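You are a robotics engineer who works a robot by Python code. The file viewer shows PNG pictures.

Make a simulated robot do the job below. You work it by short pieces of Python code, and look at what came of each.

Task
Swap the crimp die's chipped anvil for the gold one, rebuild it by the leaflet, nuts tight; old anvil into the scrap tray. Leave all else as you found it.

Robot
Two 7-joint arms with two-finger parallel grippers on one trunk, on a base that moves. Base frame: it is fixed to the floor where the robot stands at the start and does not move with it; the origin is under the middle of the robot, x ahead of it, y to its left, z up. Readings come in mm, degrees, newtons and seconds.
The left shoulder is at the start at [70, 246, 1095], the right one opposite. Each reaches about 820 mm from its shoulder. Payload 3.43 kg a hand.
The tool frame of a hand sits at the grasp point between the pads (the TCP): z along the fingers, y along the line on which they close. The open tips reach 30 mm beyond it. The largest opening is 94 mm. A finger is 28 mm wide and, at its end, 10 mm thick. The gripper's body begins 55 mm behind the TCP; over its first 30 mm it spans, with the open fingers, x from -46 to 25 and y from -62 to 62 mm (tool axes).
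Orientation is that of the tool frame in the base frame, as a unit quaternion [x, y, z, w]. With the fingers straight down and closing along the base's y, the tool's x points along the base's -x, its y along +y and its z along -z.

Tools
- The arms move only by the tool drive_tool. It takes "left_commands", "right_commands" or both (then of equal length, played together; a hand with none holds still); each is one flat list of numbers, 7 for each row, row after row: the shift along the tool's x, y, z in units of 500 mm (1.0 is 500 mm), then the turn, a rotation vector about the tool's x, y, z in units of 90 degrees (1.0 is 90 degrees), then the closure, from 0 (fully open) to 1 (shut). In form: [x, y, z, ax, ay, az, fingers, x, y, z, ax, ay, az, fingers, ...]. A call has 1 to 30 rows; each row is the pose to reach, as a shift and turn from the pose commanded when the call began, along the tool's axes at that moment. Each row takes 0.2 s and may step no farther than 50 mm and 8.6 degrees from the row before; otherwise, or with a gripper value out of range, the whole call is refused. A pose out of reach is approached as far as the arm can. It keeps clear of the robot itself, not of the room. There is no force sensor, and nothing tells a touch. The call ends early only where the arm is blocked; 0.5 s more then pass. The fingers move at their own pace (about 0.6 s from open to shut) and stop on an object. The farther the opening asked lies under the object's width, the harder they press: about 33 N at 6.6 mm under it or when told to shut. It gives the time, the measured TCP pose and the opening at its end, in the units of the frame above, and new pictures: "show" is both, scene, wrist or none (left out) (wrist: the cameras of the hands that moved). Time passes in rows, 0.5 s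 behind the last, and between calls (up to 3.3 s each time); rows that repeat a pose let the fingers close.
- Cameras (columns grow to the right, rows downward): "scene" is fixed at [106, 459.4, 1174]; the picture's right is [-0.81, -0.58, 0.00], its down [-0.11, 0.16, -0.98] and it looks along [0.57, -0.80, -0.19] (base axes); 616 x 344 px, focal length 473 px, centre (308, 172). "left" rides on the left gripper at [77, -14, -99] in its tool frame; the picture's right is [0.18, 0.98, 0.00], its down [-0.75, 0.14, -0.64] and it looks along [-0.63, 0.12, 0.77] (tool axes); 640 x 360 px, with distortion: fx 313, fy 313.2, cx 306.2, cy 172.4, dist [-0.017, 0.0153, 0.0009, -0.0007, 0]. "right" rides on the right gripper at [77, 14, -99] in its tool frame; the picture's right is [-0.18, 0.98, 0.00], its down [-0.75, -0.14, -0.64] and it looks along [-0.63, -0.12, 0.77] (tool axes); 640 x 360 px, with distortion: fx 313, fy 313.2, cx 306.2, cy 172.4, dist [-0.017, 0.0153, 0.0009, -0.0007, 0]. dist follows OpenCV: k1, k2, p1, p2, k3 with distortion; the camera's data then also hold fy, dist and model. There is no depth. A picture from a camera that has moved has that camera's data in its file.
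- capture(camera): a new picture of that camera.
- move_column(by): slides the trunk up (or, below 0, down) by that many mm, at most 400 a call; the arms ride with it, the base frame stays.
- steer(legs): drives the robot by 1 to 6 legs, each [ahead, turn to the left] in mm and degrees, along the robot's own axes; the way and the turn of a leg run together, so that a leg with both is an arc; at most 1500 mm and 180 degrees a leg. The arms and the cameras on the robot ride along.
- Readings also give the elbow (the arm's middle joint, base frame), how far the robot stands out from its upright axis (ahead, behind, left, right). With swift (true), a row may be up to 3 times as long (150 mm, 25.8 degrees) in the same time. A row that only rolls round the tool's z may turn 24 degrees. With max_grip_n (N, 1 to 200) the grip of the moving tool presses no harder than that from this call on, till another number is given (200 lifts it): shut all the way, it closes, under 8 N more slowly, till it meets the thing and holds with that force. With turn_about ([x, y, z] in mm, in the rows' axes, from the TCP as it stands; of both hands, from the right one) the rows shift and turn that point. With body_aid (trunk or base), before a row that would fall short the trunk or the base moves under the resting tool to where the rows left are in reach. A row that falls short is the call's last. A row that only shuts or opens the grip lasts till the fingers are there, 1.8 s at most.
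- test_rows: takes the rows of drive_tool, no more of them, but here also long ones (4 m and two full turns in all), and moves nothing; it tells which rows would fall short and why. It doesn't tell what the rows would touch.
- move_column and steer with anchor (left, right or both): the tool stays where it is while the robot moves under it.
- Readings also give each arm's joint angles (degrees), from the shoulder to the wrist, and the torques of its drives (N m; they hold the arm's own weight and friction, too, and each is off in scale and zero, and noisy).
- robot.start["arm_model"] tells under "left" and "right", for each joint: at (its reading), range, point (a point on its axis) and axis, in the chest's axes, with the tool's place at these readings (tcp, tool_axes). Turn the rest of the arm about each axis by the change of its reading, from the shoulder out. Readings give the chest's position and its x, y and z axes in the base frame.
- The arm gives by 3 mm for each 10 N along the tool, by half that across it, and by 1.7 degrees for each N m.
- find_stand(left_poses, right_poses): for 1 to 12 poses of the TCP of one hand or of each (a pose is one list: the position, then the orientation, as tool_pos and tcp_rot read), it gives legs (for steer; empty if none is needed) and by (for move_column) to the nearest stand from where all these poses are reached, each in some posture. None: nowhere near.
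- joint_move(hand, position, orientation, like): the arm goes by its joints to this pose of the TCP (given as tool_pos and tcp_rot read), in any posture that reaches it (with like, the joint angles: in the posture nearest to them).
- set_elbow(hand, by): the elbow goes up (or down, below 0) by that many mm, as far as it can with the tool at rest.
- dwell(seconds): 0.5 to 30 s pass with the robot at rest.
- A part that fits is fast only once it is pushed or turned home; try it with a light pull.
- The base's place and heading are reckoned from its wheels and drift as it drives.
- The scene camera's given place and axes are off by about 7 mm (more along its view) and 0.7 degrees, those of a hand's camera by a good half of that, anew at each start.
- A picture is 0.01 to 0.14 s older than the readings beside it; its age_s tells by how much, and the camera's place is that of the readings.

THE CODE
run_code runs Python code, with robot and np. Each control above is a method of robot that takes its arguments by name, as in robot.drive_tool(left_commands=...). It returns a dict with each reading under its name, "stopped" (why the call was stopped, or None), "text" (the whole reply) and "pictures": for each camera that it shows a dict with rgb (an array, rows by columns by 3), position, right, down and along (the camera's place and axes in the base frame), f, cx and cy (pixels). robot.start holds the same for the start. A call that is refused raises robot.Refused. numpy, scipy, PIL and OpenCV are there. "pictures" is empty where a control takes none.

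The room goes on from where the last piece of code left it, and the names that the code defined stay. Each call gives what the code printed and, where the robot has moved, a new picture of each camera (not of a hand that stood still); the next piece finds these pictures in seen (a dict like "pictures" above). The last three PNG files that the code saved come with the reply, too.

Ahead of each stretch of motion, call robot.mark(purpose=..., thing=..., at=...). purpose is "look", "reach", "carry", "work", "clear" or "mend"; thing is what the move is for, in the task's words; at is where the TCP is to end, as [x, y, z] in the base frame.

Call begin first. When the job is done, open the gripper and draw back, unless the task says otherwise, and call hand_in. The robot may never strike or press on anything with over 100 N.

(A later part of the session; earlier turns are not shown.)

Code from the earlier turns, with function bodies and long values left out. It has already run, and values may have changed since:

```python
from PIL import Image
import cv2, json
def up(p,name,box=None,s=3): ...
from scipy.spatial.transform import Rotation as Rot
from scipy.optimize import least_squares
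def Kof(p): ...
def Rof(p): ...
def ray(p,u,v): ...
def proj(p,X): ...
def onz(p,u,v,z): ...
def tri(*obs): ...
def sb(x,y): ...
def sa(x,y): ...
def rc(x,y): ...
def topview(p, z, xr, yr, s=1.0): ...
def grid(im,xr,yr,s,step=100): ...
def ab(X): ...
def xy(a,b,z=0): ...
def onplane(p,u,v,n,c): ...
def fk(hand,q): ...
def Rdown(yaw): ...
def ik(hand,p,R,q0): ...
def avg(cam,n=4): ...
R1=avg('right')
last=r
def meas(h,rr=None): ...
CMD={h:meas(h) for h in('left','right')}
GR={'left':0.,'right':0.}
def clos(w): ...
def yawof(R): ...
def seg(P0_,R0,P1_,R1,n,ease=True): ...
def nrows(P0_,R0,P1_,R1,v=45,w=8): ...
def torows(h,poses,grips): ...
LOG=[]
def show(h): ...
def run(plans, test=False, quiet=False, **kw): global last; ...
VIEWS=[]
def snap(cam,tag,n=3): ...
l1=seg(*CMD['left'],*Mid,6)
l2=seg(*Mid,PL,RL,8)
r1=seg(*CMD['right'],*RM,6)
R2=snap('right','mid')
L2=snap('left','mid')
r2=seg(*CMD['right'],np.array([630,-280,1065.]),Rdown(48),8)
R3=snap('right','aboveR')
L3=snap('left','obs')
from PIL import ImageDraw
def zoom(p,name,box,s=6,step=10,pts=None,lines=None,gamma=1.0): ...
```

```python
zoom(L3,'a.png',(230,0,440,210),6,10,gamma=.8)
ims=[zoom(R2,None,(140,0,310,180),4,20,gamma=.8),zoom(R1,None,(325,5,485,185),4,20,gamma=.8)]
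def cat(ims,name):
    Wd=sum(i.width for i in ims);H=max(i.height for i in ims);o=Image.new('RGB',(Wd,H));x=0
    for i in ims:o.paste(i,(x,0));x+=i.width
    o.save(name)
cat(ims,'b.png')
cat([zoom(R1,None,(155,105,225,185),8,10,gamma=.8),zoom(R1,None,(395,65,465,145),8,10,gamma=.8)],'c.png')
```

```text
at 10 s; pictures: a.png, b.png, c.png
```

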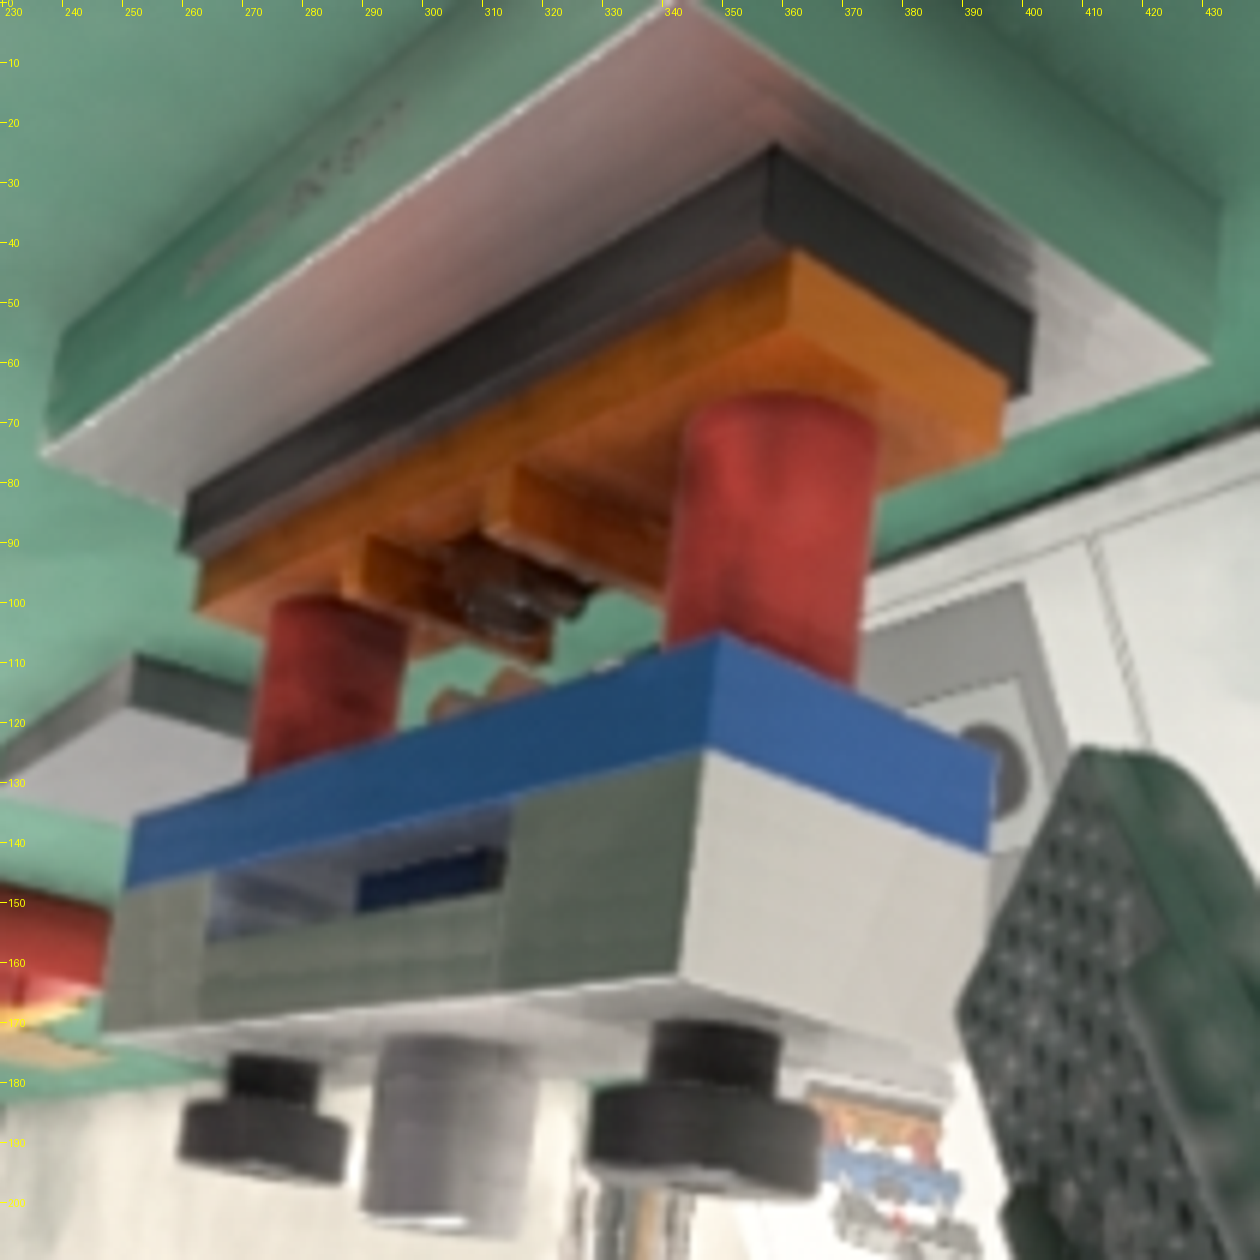

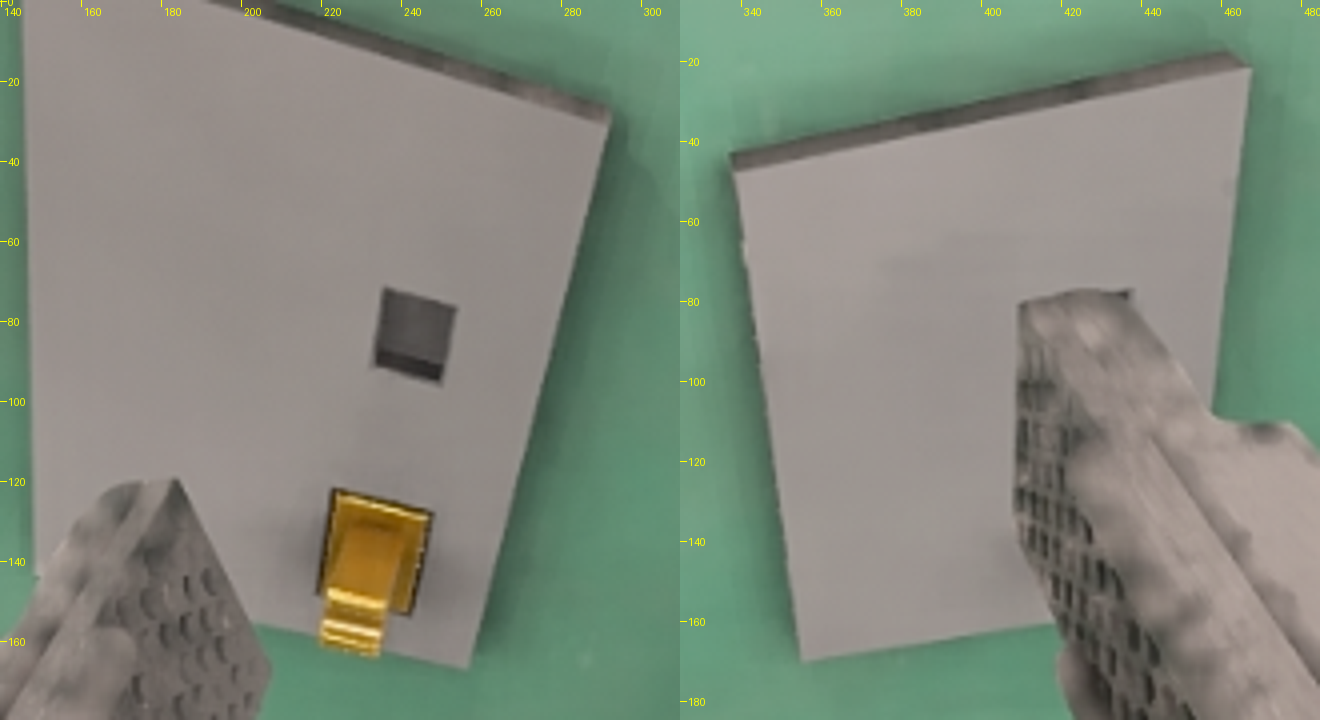

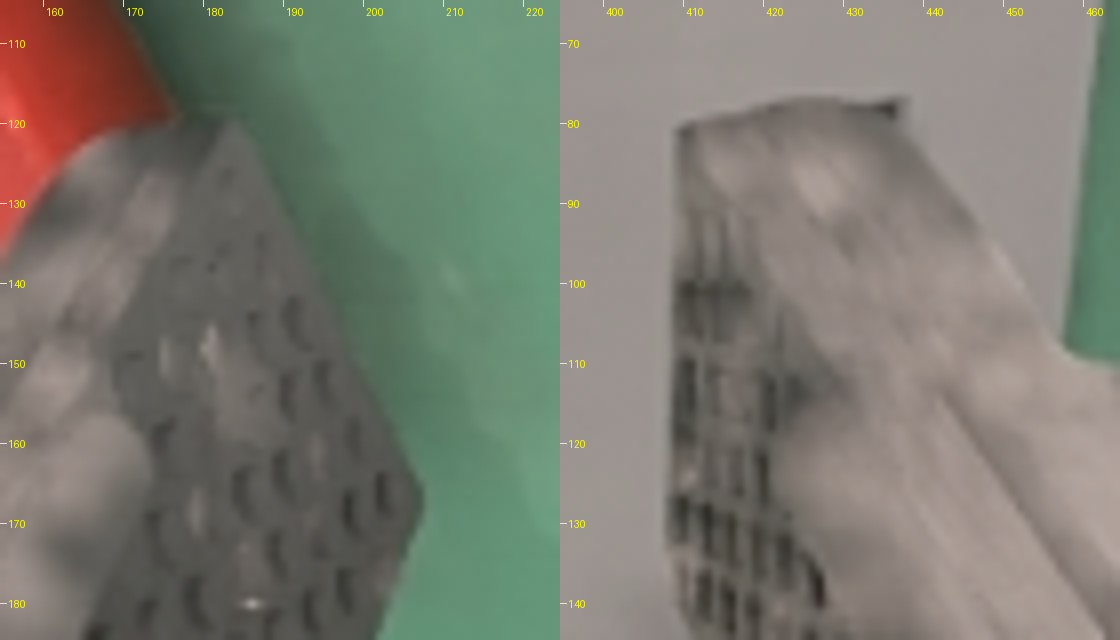

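```python
def zp(box,s,x,y): return (box[0]+(x+.5)/s-.5, box[1]+(y+.5)/s-.5)
OBS=[]
def add(p,box,s,d,sig=.5):
    for k,(x,y) in d.items(): OBS.append((p,k,np.array(zp(box,s,x,y)),sig))
add(R3,(200,0),5,{'top FR t':(643,56),'top BR t':(276,322),'base BR t':(195,129),'base FL t':(1133,572),'nut R':(556,415)})
add(R2,(400,0),5,{'top FR t':(686,420),'top BR t':(472,648),'top BL t':(1081,969),'base FR t':(422,21),'base FL t':(1081,382),'blue FR b':(541,306),'blue FR t':(586,337),'black FR b':(368,186),'black FR t':(394,203),'nut R':(730,690)})
add(L2,(90,0),5,{'top FR t':(90,384),'top FL t':(946,160),'top BL t':(1052,440),'blue FR b':(187,254),'blue FL b':(972,32),'blue FL t':(961,73),'base BL t':(1153,233),'nut L':(864,415)})
add(L3,(230,0),6,{'base FR t':(41,457),'base BL t':(1212,361),'base BL b':(1223,203),'base FR b':(62,330),'black FL b':(776,144),'black FL t':(770,232),'black BL b':(1034,314),'black BL t':(1029,392),'black FR b':(189,494),'black FR t':(178,549),'org FL b':(795,249),'org FL t':(789,335),'org BL b':(1007,381),'org BL t':(1001,450),'org FR b':(200,560),'org FR t':(193,610),'blue FL b':(721,632),'blue FL t':(707,748),'blue BL b':(996,748),'blue BL t':(988,856),'blue FR b':(133,818),'blue FR t':(124,890),'top FL t':(678,976),'top FR t':(101,1033),'blk FL t':(128,705),'blk FL b':(135,652)})
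add(L3,(230,0),6,{'nut L':(703,1183),'nut R':(262,1173)},1)
add(R2,(140,0),4,{'blk FL t':(606,124),'blk BL t':(469,668),'blk BR t':(36,574)})
add(R1,(325,5),4,{'blk FR t':(54,172),'blk FL t':(571,69),'blk BR t':(122,661),'blk FR b':(49,154),'blk FL b':(550,51)})
FING=[(94,1,-1,(183.5,119.3)),(94,-1,-1,(207.6,166.5)),(94,1,1,(409,80.4)),(50,1,-1,(232,110.2)),(50,-1,-1,(251,160)),(50,1,1,(354.6,89.4))]
# nominal mounts
def nomount(p):
    P,R=p['tcp']; return R.T@(p['position']-P),R.T@Rof(p)
for v in VIEWS: print(v['cam'],v['tag'],nomount(v)[0])
NOM={}
for c in('left','right'):
    ms=[nomount(v) for v in VIEWS if v['cam']==c]
    NOM[c]=(np.mean([m[0] for m in ms],0),Rot.from_matrix([m[1] for m in ms]).mean().as_matrix())
G0=dict(cx=640,cy=-225,yaw=-19,z0=845,baseL=170,baseW=98,hb=23,blackL=146,blackW=46,h1=33,orgL=142,orgW=40,h2=43,blueL=146,blueW=46,h3=88,h4=100,h5=126,s=55,hn=148,bx=690,by=-540,byaw=-13,bL=115,bW=170,bh=13,fx=13,fz=30)
def diept(g,w,u,h):
    a=np.radians(g['yaw']);return np.array([g['cx']+w*np.cos(a)-u*np.sin(a),g['cy']+w*np.sin(a)+u*np.cos(a),g['z0']+h])
def modelpt(g,k):
    t=k.split()
    if t[0] in('nut',): return diept(g,0,g['s']*(1 if t[1]=='L' else -1),g['hn'])
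    if t[0]=='post': return diept(g,0,g['s']*(1 if t[1]=='L' else -1),g['hp'])
    sw=-1 if t[1][0]=='F' else 1; su=1 if t[1][1]=='L' else -1; top=t[2]=='t'
    if t[0]=='blk':
        return diept(dict(cx=g['bx'],cy=g['by'],yaw=g['byaw'],z0=g['z0']),sw*g['bW']/2,su*g['bL']/2,g['bh']*top)
    Lh,Wh,b,tp={'base':(g['baseL'],g['baseW'],0,g['hb']),'black':(g['blackL'],g['blackW'],g['hb'],g['h1']),'org':(g['orgL'],g['orgW'],g['h1'],g['h2']),'blue':(g['blueL'],g['blueW'],g['h3'],g['h4']),'top':(g['blueL'],g['blueW'],g['h4'],g['h5'])}[t[0]]
    return diept(g,sw*Wh/2,su*Lh/2,tp if top else b)
def mkcam(p,he,dv=np.zeros(6),pose=None):
    P,R=pose or p['tcp'];t,Rm=NOM[p['cam']]
    R=Rot.from_rotvec(np.radians(dv[3:])).as_matrix()@R;P=P+dv[:3]
    Rc=R@Rot.from_rotvec(np.radians(he[3:])).as_matrix()@Rm
    q=dict(p);q.update(position=P+R@(t+he[:3]),right=Rc[:,0],down=Rc[:,1],along=Rc[:,2]);return q
I3=(np.zeros(3),np.eye(3))
def bundle(G0,verbose=True):
    vs=[]
    for o in OBS:
        if not any(o[0] is v for v in vs): vs.append(o[0])
    keys=list(G0);n=len(keys)
    def un(x): return dict(zip(keys,x[:n])),{'left':x[n:n+6],'right':x[n+6:n+12]},x[n+12:].reshape(-1,6)
    def f(x):
        g,he,dv=un(x);res=[]
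        cams={id(v):mkcam(v,he[v['cam']],dv[i]) for i,v in enumerate(vs)}
        for v in vs:
            oo=[o for o in OBS if o[0] is v]
            uv=proj(cams[id(v)],[modelpt(g,o[1]) for o in oo])
            res+=[((a-o[2])/o[3]) for a,o in zip(uv,oo)]
        ct=mkcam(R1,he['right'],pose=I3)
        for w,sx,sy,uv in FING: res.append((proj(ct,[sx*g['fx'],sy*w/2,g['fz']])[0]-uv)/1.0)
        for c in he: res.append(he[c]/np.array([3,3,3,.4,.4,.4]))
        res.append((dv/np.array([.8,.8,.8,.15,.15,.15])).ravel())
        res.append([(g['fz']-30)/.7]);res.append((x[:n]-np.array([G0[k] for k in keys]))/200)
        return np.concatenate(res)
    s=least_squares(f,np.r_[[G0[k] for k in keys],np.zeros(12+6*len(vs))],loss='soft_l1')
    g,he,dv=un(s.x);sd=np.sqrt(np.diag(np.linalg.inv(s.jac.T@s.jac)))
    if verbose:
        print({k:(round(g[k],1),round(e,1)) for k,e in zip(keys,sd)});print(he,sd[n:n+12]);print('rms',np.sqrt(np.mean(s.fun**2)))
        for v,d in zip(vs,dv):print(v['cam'],v['tag'],d)
        for i,v in enumerate(vs):
            c=mkcam(v,he[v['cam']],dv[i])
            for o in OBS:
                if o[0] is v:
                    e=proj(c,modelpt(g,o[1]))[0]-o[2]
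                    if np.abs(e).max()>1.2:print('  big',v['cam'],v['tag'],o[1],e)
        ct=mkcam(R1,he['right'],pose=I3)
        print([ (proj(ct,[sx*g['fx'],sy*w/2,g['fz']])[0]-uv).round(1).tolist() for w,sx,sy,uv in FING])
    for v,d in zip(vs,dv): v['dv']=d
    return {k:float(v) for k,v in g.items()},he
G,HE=bundle(G0)
print(modelpt(G,'nut R'),modelpt(G,'nut L'))
```

```text
left stand [ 78.07 -15.37 -98.1 ]
right stand [  77.11   14.33 -100.1 ]
right mid [  76.31   15.9  -101.29]
left mid [ 78.21 -13.56 -98.73]
right aboveR [ 75.63  13.96 -98.9 ]
left obs [ 77.91 -14.05 -99.37]
{'cx': (np.float64(638.6), np.float64(0.8)), 'cy': (np.float64(-227.1), np.float64(0.9)), 'yaw': (np.float64(-18.1), np.float64(0.2)), 'z0': (np.float64(849.0), np.float64(1.6)), 'baseL': (np.float64(169.7), np.float64(0.8)), 'baseW': (np.float64(98.9), np.float64(0.6)), 'hb': (np.float64(24.0), np.float64(0.5)), 'blackL': (np.float64(149.4), np.float64(0.8)), 'blackW': (np.float64(48.9), np.float64(0.5)), 'h1': (np.float64(35.6), np.float64(0.5)), 'orgL': (np.float64(149.6), np.float64(0.9)), 'orgW': (np.float64(39.7), np.float64(0.5)), 'h2': (np.float64(45.8), np.float64(0.7)), 'blueL': (np.float64(149.3), np.float64(0.8)), 'blueW': (np.float64(49.2), np.float64(0.3)), 'h3': (np.float64(85.6), np.float64(0.7)), 'h4': (np.float64(99.3), np.float64(0.7)), 'h5': (np.float64(125.5), np.float64(0.8)), 's': (np.float64(54.8), np.float64(0.5)), 'hn': (np.float64(145.4), np.float64(0.9)), 'bx': (np.float64(672.1), np.float64(1.2)), 'by': (np.float64(-538.7), np.float64(1.0)), 'byaw': (np.float64(-12.1), np.float64(0.2)), 'bL': (np.float64(129.5), np.float64(0.7)), 'bW': (np.float64(169.0), np.float64(1.1)), 'bh': (np.float64(15.1), np.float64(0.9)), 'fx': (np.float64(13.3), np.float64(0.3)), 'fz':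 (np.float64(29.7), np.float64(0.8))}
{'left': array([ 0.72,  1.51,  2.92,  0.19,  0.12, -0.67]), 'right': array([-5.34,  0.95, 13.11, -0.36, -0.22, -0.34])} [1.56 1.6  1.52 0.18 0.17 0.21 0.54 0.51 0.97 0.16 0.17 0.18]
rms 2.072363671328779
right aboveR [ 0.3  -0.38 -0.15  0.01 -0.04 -0.06]
right mid [-0.33  0.46  0.59  0.17  0.07 -0.  ]
left mid [-0.11 -0.06 -0.52  0.02  0.03  0.01]
left obs [ 0.2   0.16  0.27 -0.03  0.03  0.01]
right stand [-0.06 -0.15 -0.15 -0.11  0.01  0.13]
  big right mid top BR t [-9.46 10.28]
  big left obs org FL t [-0.29 -1.25]
[[0.1, -0.6], [-0.3, 0.2], [-0.0, -0.0], [1.1, 0.0], [0.6, -0.0], [-1.6, 0.4]]
[ 621.56 -279.2   994.4 ] [ 655.69 -175.03  994.4 ]
at 10 s; pictures: none, as the robot has not moved
```

```python
OBS[:]=[o for o in OBS if not(o[0] is R2 and o[1]=='top BR t')]
cat([zoom(L3,None,(155,70,225,150),8,10,gamma=.8),zoom(L3,None,(230,205,320,260),8,10,gamma=.8)],'a.png')
F0=FING;FING=[]
G_,HE_=bundle(G0)
FING=F0
G,HE=bundle(G0)
cl=mkcam(L3,HE['left'],L3['dv']);P,R=R3['tcp']
for sy in(-1,1):
    print([proj(cl,P+R@np.array([sx*13.3,sy*25,z])).round(1) for sx in(-1,1) for z in(30,)])
ct=mkcam(L3,HE['left'],pose=I3)
print([proj(ct,[sx*13.3,sy*47,30]) for sx in(1,-1) for sy in (-1,1)])
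```

```text
{'cx': (np.float64(639.7), np.float64(1.8)), 'cy': (np.float64(-228.1), np.float64(1.4)), 'yaw': (np.float64(-18.3), np.float64(0.2)), 'z0': (np.float64(851.9), np.float64(2.5)), 'baseL': (np.float64(171.0), np.float64(1.1)), 'baseW': (np.float64(99.7), np.float64(0.7)), 'hb': (np.float64(24.1), np.float64(0.5)), 'blackL': (np.float64(150.5), np.float64(1.0)), 'blackW': (np.float64(49.3), np.float64(0.5)), 'h1': (np.float64(35.8), np.float64(0.6)), 'orgL': (np.float64(150.7), np.float64(1.1)), 'orgW': (np.float64(40.0), np.float64(0.6)), 'h2': (np.float64(46.1), np.float64(0.7)), 'blueL': (np.float64(150.5), np.float64(1.0)), 'blueW': (np.float64(49.8), np.float64(0.4)), 'h3': (np.float64(86.2), np.float64(0.8)), 'h4': (np.float64(100.0), np.float64(0.8)), 'h5': (np.float64(126.4), np.float64(0.9)), 's': (np.float64(55.1), np.float64(0.5)), 'hn': (np.float64(146.3), np.float64(1.1)), 'bx': (np.float64(672.2), np.float64(2.5)), 'by': (np.float64(-541.7), np.float64(2.0)), 'byaw': (np.float64(-12.3), np.float64(0.3)), 'bL': (np.float64(130.3), np.float64(0.9)), 'bW': (np.float64(170.2), np.float64(1.4)), 'bh': (np.float64(15.4), np.float64(0.9)), 'fx': (np.float64(13.0), np.float64(200.0)), 'fz': (np.float64(30.0), np.float64(0.7))}
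{'left': array([-0.69,  2.75, -1.13,  0.27,  0.08, -0.48]), 'right': array([-3.91, -0.3 ,  7.73, -0.27, -0.25, -0.13])} [1.77 2.17 2.78 0.21 0.17 0.25 1.85 1.49 3.19 0.18 0.17 0.24]
rms 0.5722445434930437
right aboveR [ 0.16  0.12 -0.16  0.04 -0.01 -0.04]
right mid [-0.22  0.44  0.12  0.2   0.07 -0.01]
left mid [-0.27  0.04  0.02  0.02  0.03 -0.01]
left obs [ 0.35 -0.12  0.18 -0.03  0.05  0.01]
right stand [-0.02 -0.49 -0.16 -0.21  0.    0.08]
[]
{'cx': (np.float64(638.8), np.float64(0.9)), 'cy': (np.float64(-227.1), np.float64(0.9)), 'yaw': (np.float64(-18.1), np.float64(0.2)), 'z0': (np.float64(848.8), np.float64(1.6)), 'baseL': (np.float64(169.9), np.float64(0.8)), 'baseW': (np.float64(99.1), np.float64(0.6)), 'hb': (np.float64(24.0), np.float64(0.5)), 'blackL': (np.float64(149.5), np.float64(0.8)), 'blackW': (np.float64(49.0), np.float64(0.5)), 'h1': (np.float64(35.6), np.float64(0.5)), 'orgL': (np.float64(149.7), np.float64(0.9)), 'orgW': (np.float64(39.7), np.float64(0.5)), 'h2': (np.float64(45.8), np.float64(0.7)), 'blueL': (np.float64(149.5), np.float64(0.8)), 'blueW': (np.float64(49.5), np.float64(0.3)), 'h3': (np.float64(85.7), np.float64(0.7)), 'h4': (np.float64(99.4), np.float64(0.7)), 'h5': (np.float64(125.7), np.float64(0.8)), 's': (np.float64(54.8), np.float64(0.5)), 'hn': (np.float64(145.4), np.float64(0.9)), 'bx': (np.float64(672.3), np.float64(1.2)), 'by': (np.float64(-538.7), np.float64(1.0)), 'byaw': (np.float64(-12.1), np.float64(0.2)), 'bL': (np.float64(129.6), np.float64(0.7)), 'bW': (np.float64(169.1), np.float64(1.1)), 'bh': (np.float64(15.1), np.float64(0.9)), 'fx': (np.float64(13.4), np.float64(0.3)), 'fz': (np.float64(29.7), np.float64(0.8))}
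{'left': array([ 0.92,  1.43,  2.77,  0.17,  0.12, -0.68]), 'right': array([-5.27,  1.  , 13.12, -0.34, -0.24, -0.35])} [1.58 1.6  1.5  0.18 0.17 0.21 0.53 0.51 0.97 0.16 0.17 0.18]
rms 0.6398763186921437
right aboveR [ 0.35 -0.49 -0.01  0.   -0.03 -0.04]
right mid [-0.38  0.55  0.39  0.16  0.05 -0.01]
left mid [-0.09 -0.06 -0.46  0.01  0.03  0.02]
left obs [ 0.17  0.16  0.22 -0.03  0.03  0.01]
right stand [-0.06 -0.14 -0.15 -0.1   0.01  0.13]
  big left obs org FL t [-0.29 -1.24]
[[0.1, -0.6], [-0.3, 0.2], [-0.0, 0.0], [1.1, -0.0], [0.6, -0.0], [-1.6, 0.4]]
[array([[295.7, 236.6]]), array([[275.6, 233.3]])]
[array([[268. , 235.6]]), array([[246.3, 231.9]])]
[array([[199.12,  87.87]]), array([[405.63, 124.88]]), array([[200.22, 138.78]]), array([[385.55, 168.39]])]
at 10 s; pictures: a.png
```

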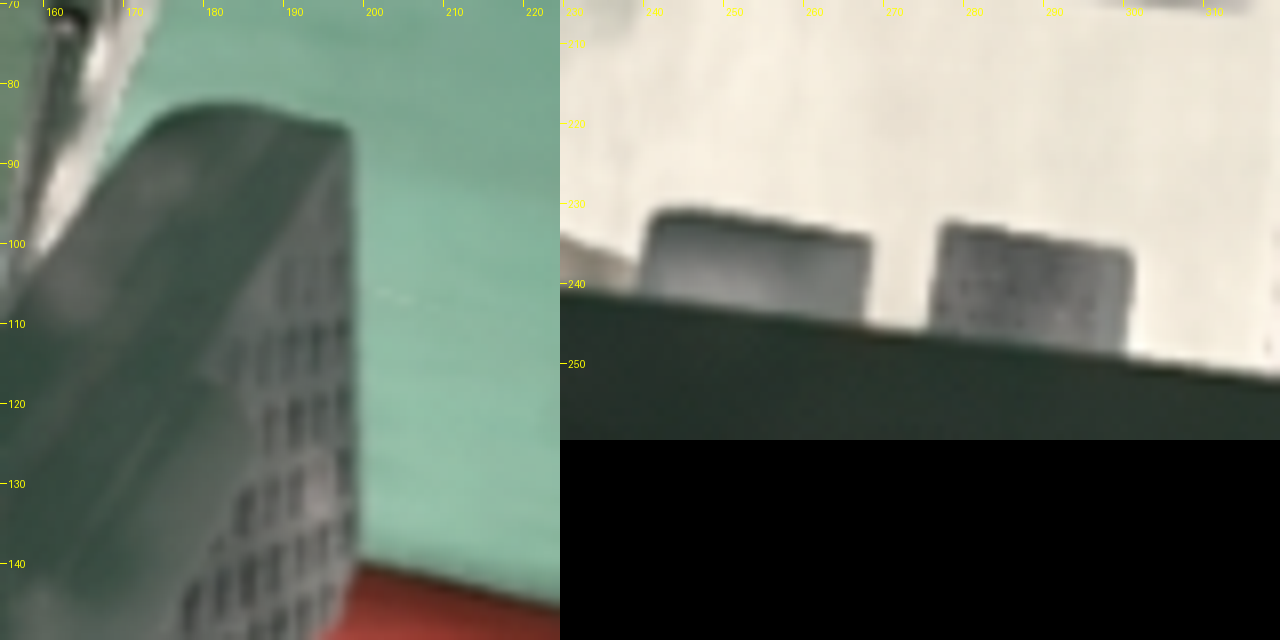

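```python
def goto(h,wps,g=None,v=45,w=8,hold=0,test=False,**kw):
    # wps: list of (pos,yaw or R[,n]); g: final opening closure (reached by the end of first leg)
    P,R=CMD[h];poses=[];grips=[];g0=GR[h]
    for i,wp in enumerate(wps):
        p=np.array(wp[0],float);Rm=Rdown(wp[1]) if np.isscalar(wp[1]) else wp[1]
        n=wp[2] if len(wp)>2 else nrows(P,R,p,Rm,v,w)
        poses+=seg(P,R,p,Rm,n)
        grips+=list(np.linspace(g0,g,n+1)[1:]) if (g is not None and i==0) else [g if g is not None else g0]*n
        P,R=p,Rm
    poses+=[poses[-1]]*hold;grips+=[grips[-1]]*hold
    return run({h:(poses,grips)},test=test,**kw)
def grip(h,g,**kw): return run({h:([CMD[h]],[g])},**kw)
OFF=np.array([-1.3,-1.5,-0.7])
def cam(p): return mkcam(p,HE[p['cam']],p.get('dv',np.zeros(6)))
def side(p,name='b.png',box=(220,60,440,260),s=5,**kw):
    im=zoom(p,None,box,s,0,**kw).rotate(180)
    if name: im.save(name)
    return im
nR=modelpt(G,'nut R')
robot.mark(purpose="reach",thing="right nut",at=[621.6,-279.2,1011])
goto('right',[(np.r_[nR[:2],1040]-OFF,38,3),(np.r_[nR[:2],1011]-OFF,36,3)],g=clos(42))
R4=snap('right','nutR pre');L4=snap('left','nutR pre')
def circ(c,r,n=48): return np.array([[c[0]+r*np.cos(t),c[1]+r*np.sin(t),c[2]] for t in np.linspace(0,2*np.pi,n)])
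zoom(R4,'a.png',(200,40,420,240),5,20,gamma=.7,lines=[proj(cam(R4),circ(nR,15)),proj(cam(R4),circ(nR,4.3))]);side(L4,gamma=.7)
```

```text
right pos [ 621.2 -280.4 1010.8] yaw 36.1 err [-1.83 -2.68 -0.9 ] rot err [0.11 0.04 0.11] w 41.9 q [113  20  82  96  78 107 171]
at 12 s; pictures: scene, right, a.png, b.png
```

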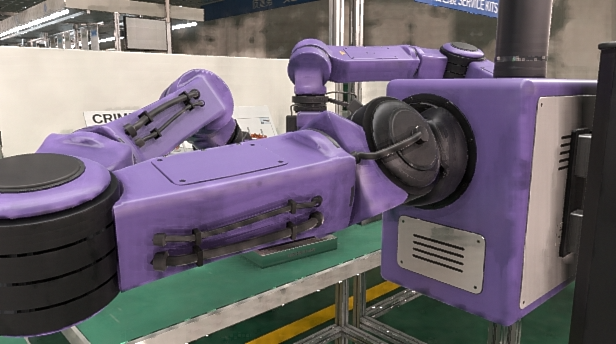

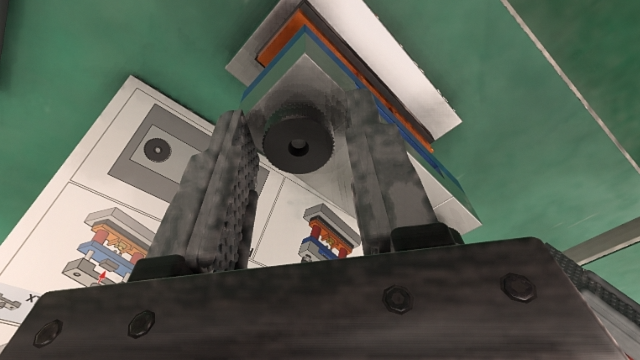

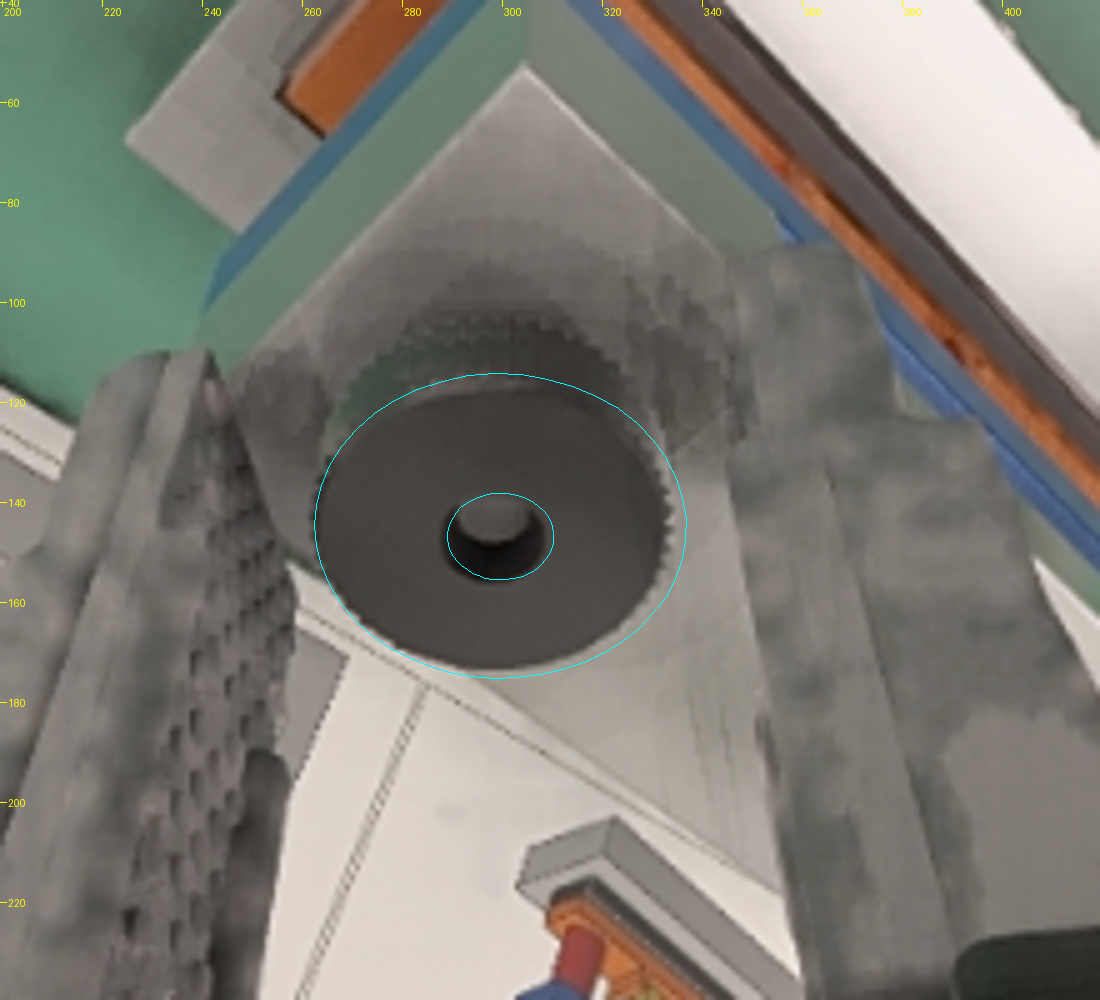

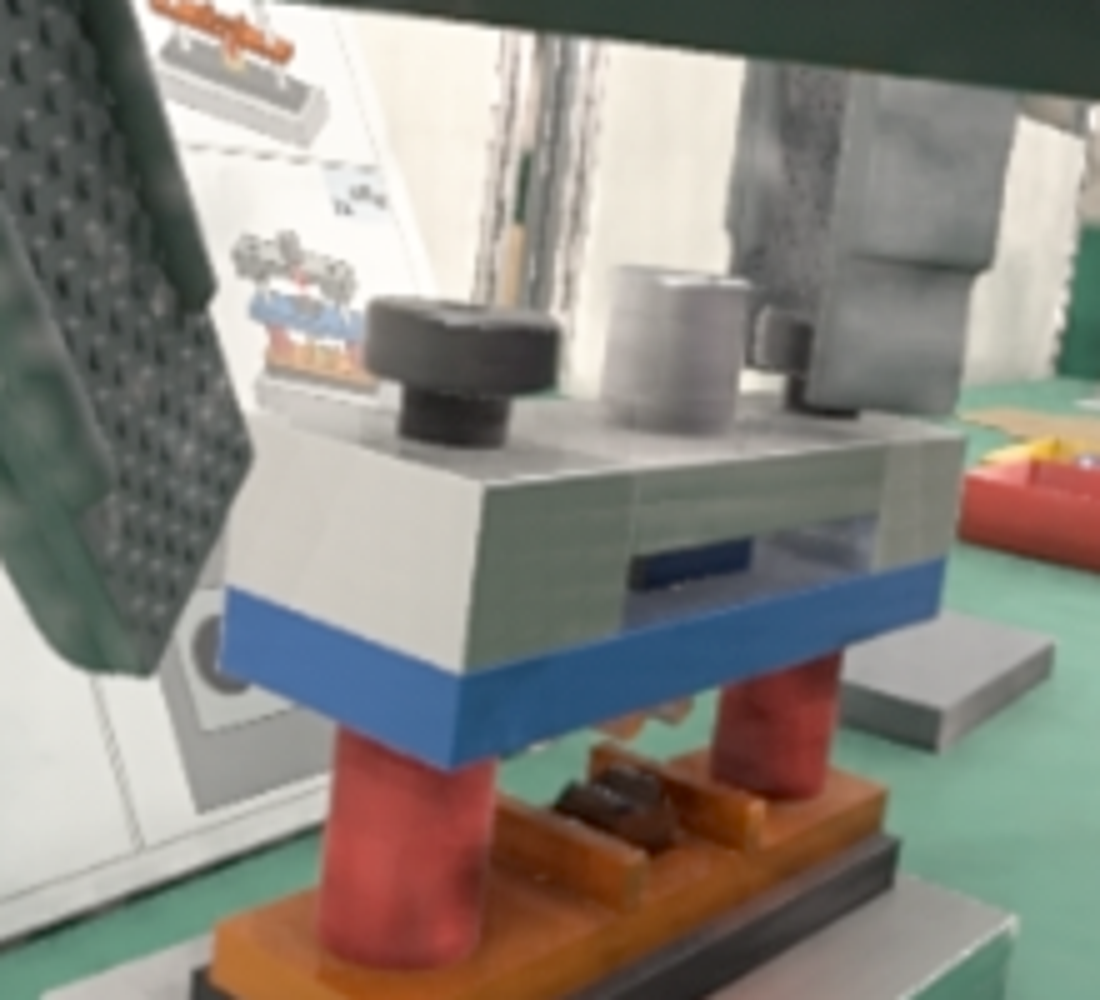

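```python
def toolcam(p): return mkcam(p,HE[p['cam']],pose=I3)
def intool(p,u,v,z): return onz(toolcam(p),u,v,z)
e=intool(R4,298.6,147.3,16.4);print('nut in tool',e)
P,R=CMD['right'];Pn=P+R@np.array([e[0],e[1],0]);print(Pn)
def roll(h,deg,dz=0,step=22,g=None,pre=[],pregr=[],post=[],postgr=[],**kw):
    P,R=pre[-1] if pre else CMD[h];n=int(np.ceil(abs(deg)/step))
    poses=[(P+[0,0,dz*i/n],Rot.from_euler('z',deg*i/n,degrees=True).as_matrix()@R) for i in range(1,n+1)]
    gg=g if g is not None else (pregr[-1] if pregr else GR[h])
    return run({h:(pre+poses+post,pregr+[gg]*n+postgr)},**kw)
robot.mark(purpose="work",thing="right nut",at=[621.6,-279.2,1011])
run({'right':([(Pn,R),(Pn,R)],[GR['right'],1.0])})
roll('right',24,step=8)
R5=snap('right','nutR 24');L5=snap('left','nutR 24')
print(last['right_joint torques'])
print('left diff',np.abs(L5['rgb'].astype(int)-L4['rgb'])[:150,230:440].mean())
zoom(R5,'a.png',(200,40,420,240),5,20,gamma=.7);side(L5,gamma=.7)
```

```text
nut in tool [-1.01  0.15 16.4 ]
[ 623.76 -277.   1011.7 ]
right pos [ 621.5 -280.4 1010.9] yaw 36.1 err [-2.26 -3.4  -0.8 ] rot err [0.11 0.04 0.11] w 28.7 q [113  20  82  96  78 107 171]
right pos [ 621.5 -280.4 1011. ] yaw 59.7 err [-2.26 -3.4  -0.7 ] rot err [ 0.1   0.06 -0.25] w 28.7 q [114  20  81  96  79 106 148]
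[11.52, 1.71, 12.58, -4.04, -0.37, -0.5, 0.04]
left diff 5.518243386243387
at 14 s; pictures: scene, right, a.png, b.png
```

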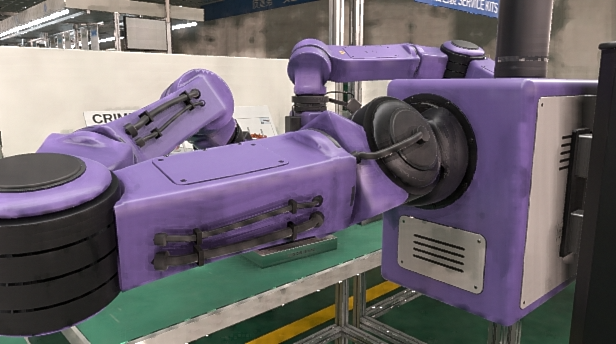

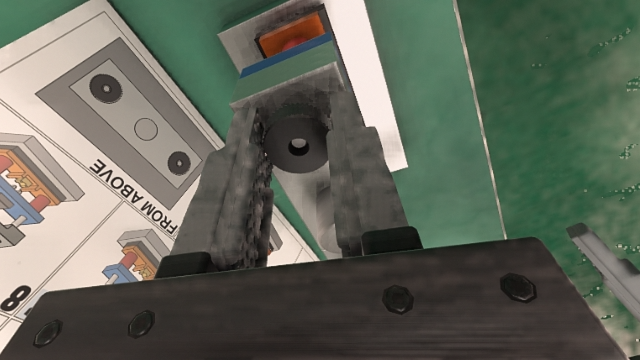

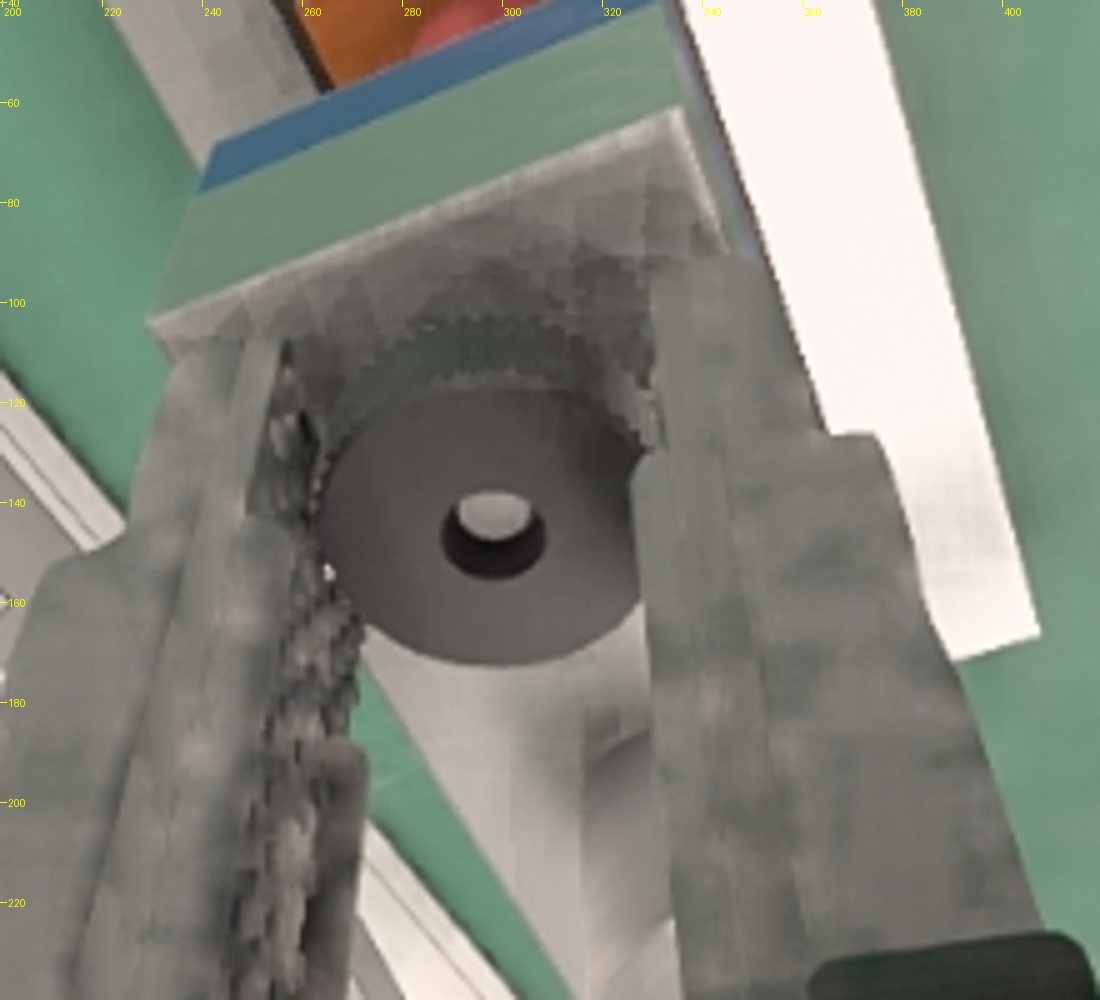

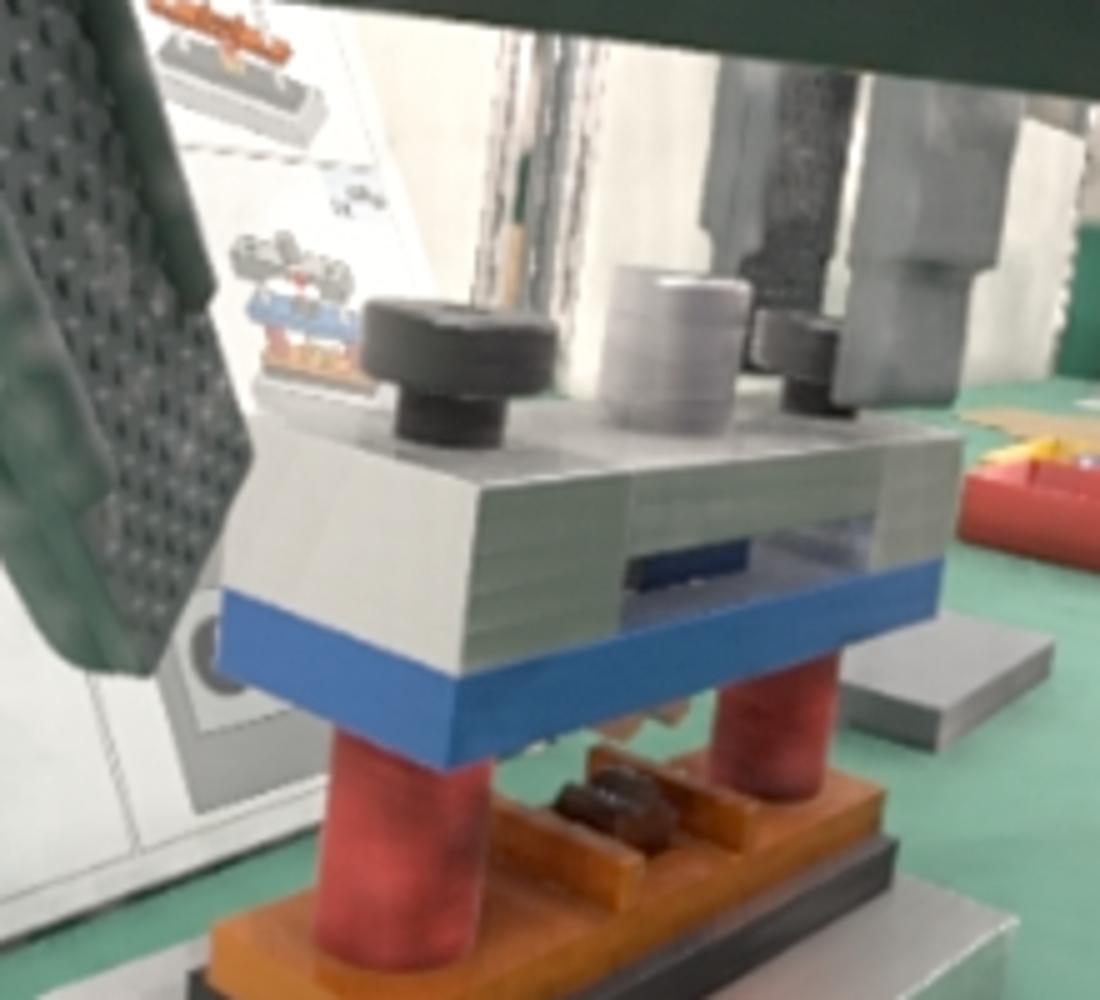

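```python
def gray(p): return cv2.cvtColor(p['rgb'],cv2.COLOR_RGB2GRAY).astype(np.float32)
def track(pa,pb,pts,win=15):
    a=gray(pa);b=gray(pb);b=b*a.mean()/b.mean()
    pts=np.array(pts,np.float32).reshape(-1,1,2)
    q,st,er=cv2.calcOpticalFlowPyrLK(np.clip(a,0,255).astype(np.uint8),np.clip(b,0,255).astype(np.uint8),pts,None,winSize=(win,win),maxLevel=2,criteria=(3,50,.001))
    return (q-pts).reshape(-1,2)
TP={'baseFR':(236,76),'baseBL':(431,60),'blackFL':(359,24),'blackFR':(260,86),'blueFL':(349,106),'nutL':(331,190),'blk':(251,112),'leaf':(500,95),'leaf2':(540,190)}
def chk(pa,pb):
    print({k:tuple(np.round(d,2).tolist()) for k,d in zip(TP,track(pa,pb,list(TP.values())).astype(float))})
chk(L3,L4);chk(L4,L5)
for l in LOG[-3:]: print(l['right_joint torques'],l['right_joint angles'],l['chest position'],l['robot x, y, heading'])
```

```text
{'baseFR': (-0.16, 0.36), 'baseBL': (0.13, 0.41), 'blackFL': (0.13, 0.26), 'blackFR': (0.08, 0.25), 'blueFL': (0.75, 0.44), 'nutL': (0.04, 0.21), 'blk': (-0.01, 0.25), 'leaf': (0.62, 0.42), 'leaf2': (0.08, 0.45)}
{'baseFR': (0.72, -0.69), 'baseBL': (0.65, -0.37), 'blackFL': (0.51, -0.36), 'blackFR': (0.42, -0.12), 'blueFL': (-0.22, -1.0), 'nutL': (0.54, -0.29), 'blk': (0.25, -0.09), 'leaf': (-2.11, -0.09), 'leaf2': (0.8, -0.27)}
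[10.38, 2.22, 11.66, -3.71, -0.07, -0.03, 0.1] [113.2, 19.8, 82.4, 96.5, 77.7, 106.9, 171.3] [188.2, -173.9, 1093.0] [189.8, -175.0, -13.3]
[10.72, 2.07, 11.98, -3.96, -0.26, -0.36, 0.03] [113.2, 19.6, 82.3, 96.2, 77.7, 107.0, 171.2] [187.6, -174.2, 1093.0] [189.7, -174.9, -13.3]
[11.52, 1.71, 12.58, -4.04, -0.37, -0.5, 0.04] [114.1, 19.5, 81.4, 96.3, 78.9, 106.0, 147.7] [187.7, -174.3, 1093.0] [189.8, -174.9, -13.3]
at 14 s; pictures: none, as the robot has not moved
```

```python
from scipy import ndimage as ndi
def gmag(p):
    a=p['rgb'].astype(np.float32);a=np.sqrt(a)*16
    return np.sqrt(sum(ndi.gaussian_filter(a[...,c],.8,order=o)**2 for c in range(3) for o in((0,1),(1,0)))).astype(np.float32)
def match(pa,pb,pts,h=8,sr=4):
    A=gmag(pa);B=gmag(pb);out=[]
    for u,v in pts:
        u=int(u);v=int(v)
        t=cv2.resize(A[v-h:v+h+1,u-h:u+h+1],None,fx=8,fy=8,interpolation=cv2.INTER_CUBIC)
        s=cv2.resize(B[v-h-sr:v+h+1+sr,u-h-sr:u+h+1+sr],None,fx=8,fy=8,interpolation=cv2.INTER_CUBIC)
        m=cv2.matchTemplate(s,t,cv2.TM_CCOEFF_NORMED);i,j=np.unravel_index(m.argmax(),m.shape)
        out.append((j/8-sr,i/8-sr,round(float(m.max()),2)))
    return out
TP={'baseFR':(238,76),'baseBL':(429,60),'blackFL':(359,24),'blackFR':(260,86),'blueFL':(349,106),'nutL':(331,190),'blk':(251,112),'leaf':(500,95),'leaf2':(540,190)}
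def chk(pa,pb): print({k:tuple(float(x) for x in d) for k,d in zip(TP,match(pa,pb,list(TP.values())))})
chk(L3,L4);chk(L4,L5)
```

```text
{'baseFR': (-0.125, 0.375, 0.97), 'baseBL': (0.125, 0.375, 1.0), 'blackFL': (0.125, 0.375, 0.99), 'blackFR': (0.125, 0.25, 1.0), 'blueFL': (0.25, 0.375, 0.99), 'nutL': (0.125, 0.25, 0.98), 'blk': (0.125, 0.25, 0.99), 'leaf': (4.0, 0.125, 0.93), 'leaf2': (0.0, 0.625, 0.95)}
{'baseFR': (0.25, 0.0, 0.95), 'baseBL': (0.625, -0.375, 1.0), 'blackFL': (0.625, -0.375, 0.98), 'blackFR': (0.375, -0.125, 0.99), 'blueFL': (0.875, -0.375, 0.97), 'nutL': (0.375, -0.125, 0.96), 'blk': (0.25, -0.125, 0.99), 'leaf': (-3.375, 0.0, 0.97), 'leaf2': (0.875, -0.375, 0.94)}
at 14 s; pictures: none, as the robot has not moved
```

```python
roll('right',150,dz=1,test=True)
roll('right',150,dz=1)
R6=snap('right','nutR 174');L6=snap('left','nutR 174')
print(last['right_joint torques']);chk(L5,L6)
zoom(R6,'a.png',(200,40,420,240),5,20,gamma=.7);side(L6,gamma=.7)
```

```text
every row is in reach
right pos [ 621.4 -278.2 1011.3] yaw -150.5 err [-2.36 -1.2  -1.4 ] rot err [ 0.11  0.03 -0.45] w 28.7 q [118  19  77  96  85 102  -2]
[11.04, 1.15, 12.82, -4.58, 0.13, -0.46, -0.01]
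{'baseFR': (-0.125, -0.25, 0.94), 'baseBL': (0.0, -0.125, 1.0), 'blackFL': (0.0, -0.25, 0.99), 'blackFR': (-0.125, 0.0, 1.0), 'blueFL': (0.0, -0.125, 0.98), 'nutL': (-0.125, 0.125, 0.98), 'blk': (-0.125, 0.0, 1.0), 'leaf': (0.125, 0.0, 1.0), 'leaf2': (0.25, 0.25, 0.98)}
at 16 s; pictures: scene, right, a.png, b.png
```

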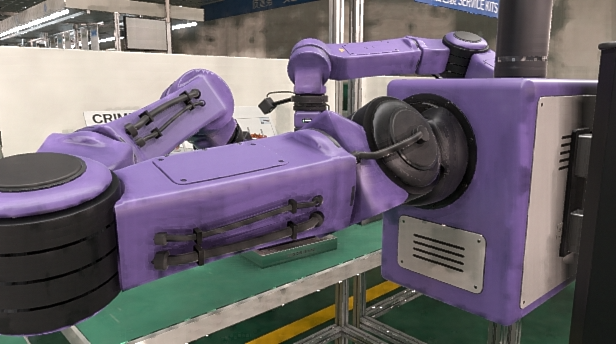

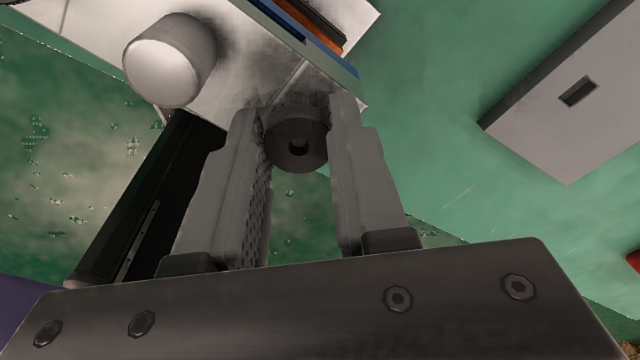

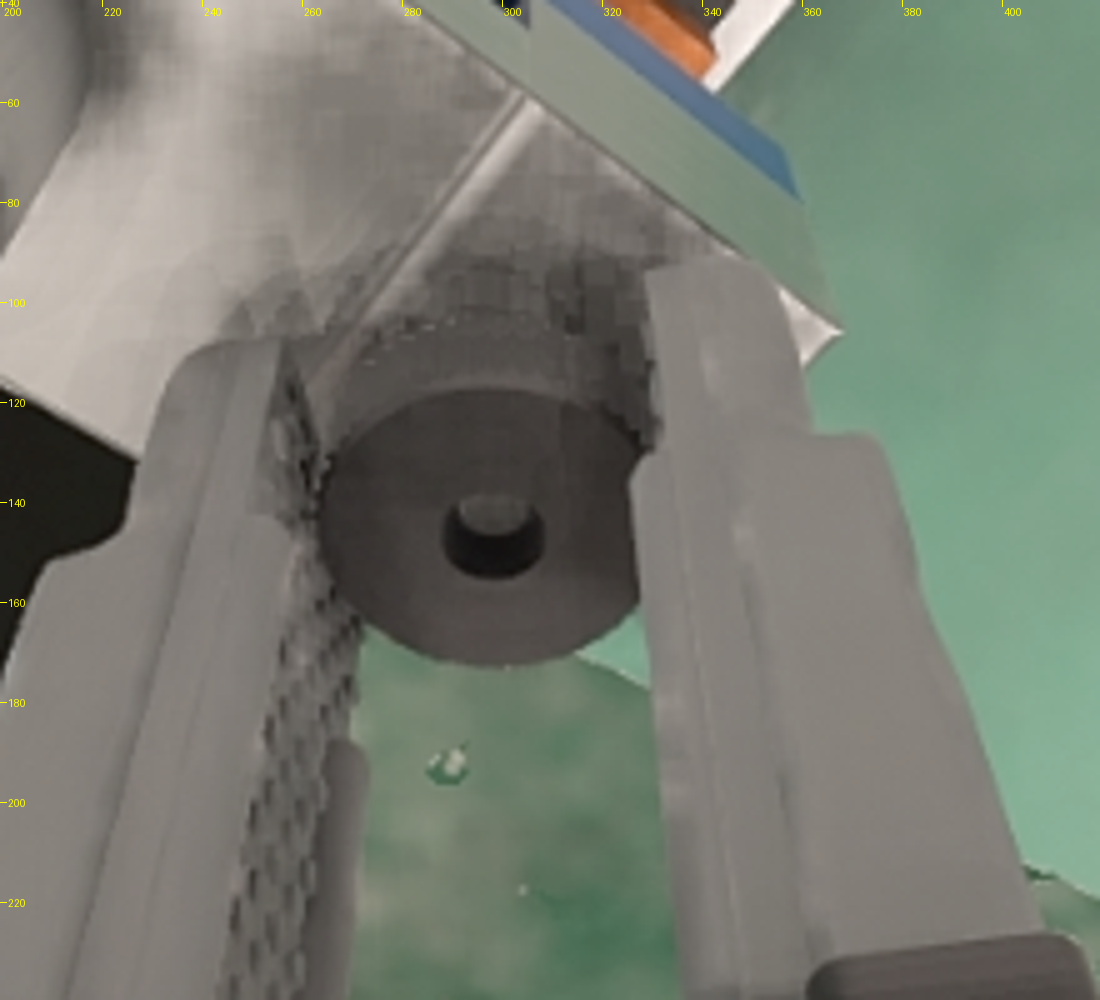

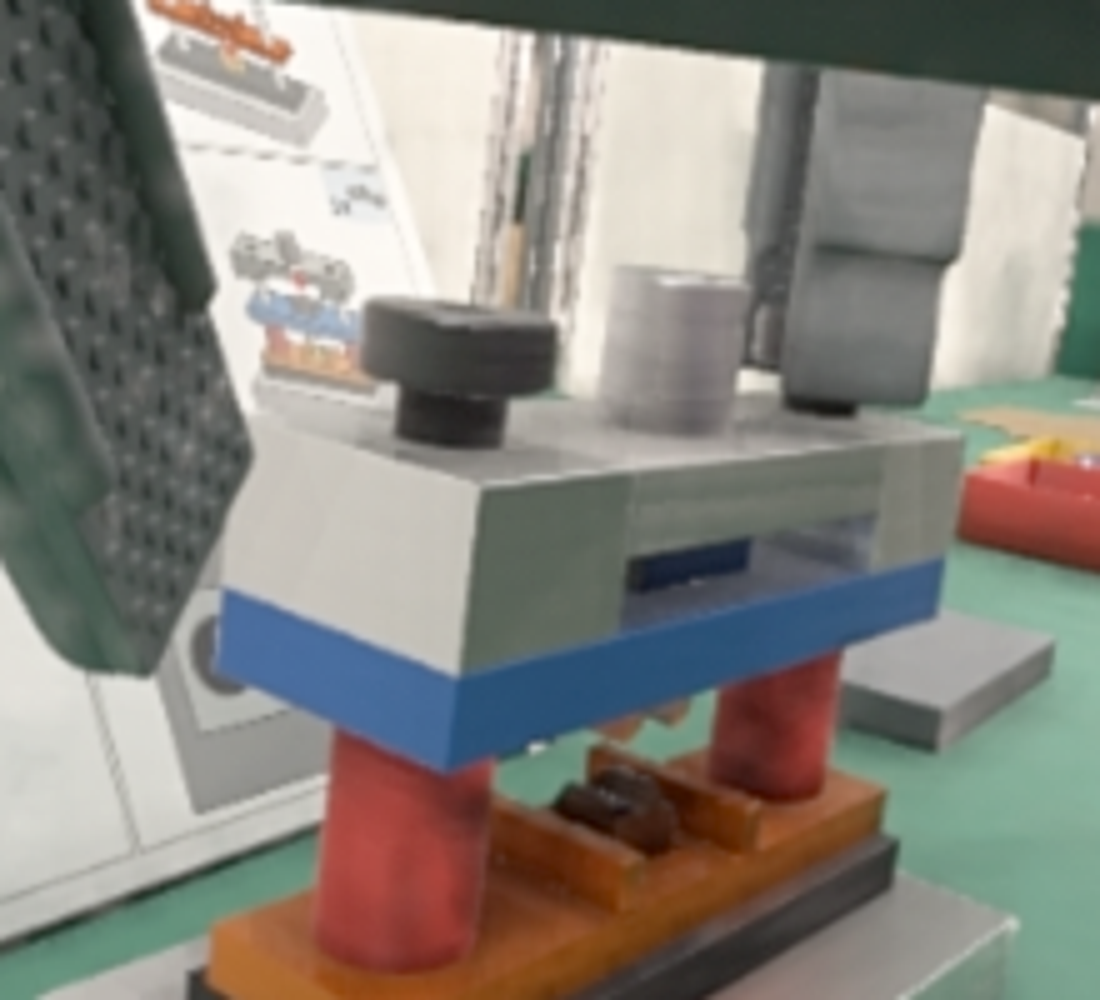

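```python
roll('right',160,dz=2.5)
R7=snap('right','nutR 334');L7=snap('left','nutR 334')
print(last['right_joint torques'])
def nutview(ps,name='a.png'):
    cat([zoom(p,None,(275,120,323,170),8,10,gamma=.6) for p in ps],name)
nutview([R5,R6,R7]);side(L7,gamma=.7)
```

```text
right pos [ 621.4 -279.5 1012.4] yaw 9.9 err [-2.36 -2.5  -2.8 ] rot err [-0.14  0.33 -0.13] w 28.7 q [ 120   18   75   96   88  100 -162]
[12.14, 4.29, 14.66, -6.1, -0.54, -0.82, -0.02]
at 18 s; pictures: scene, right, a.png, b.png
```

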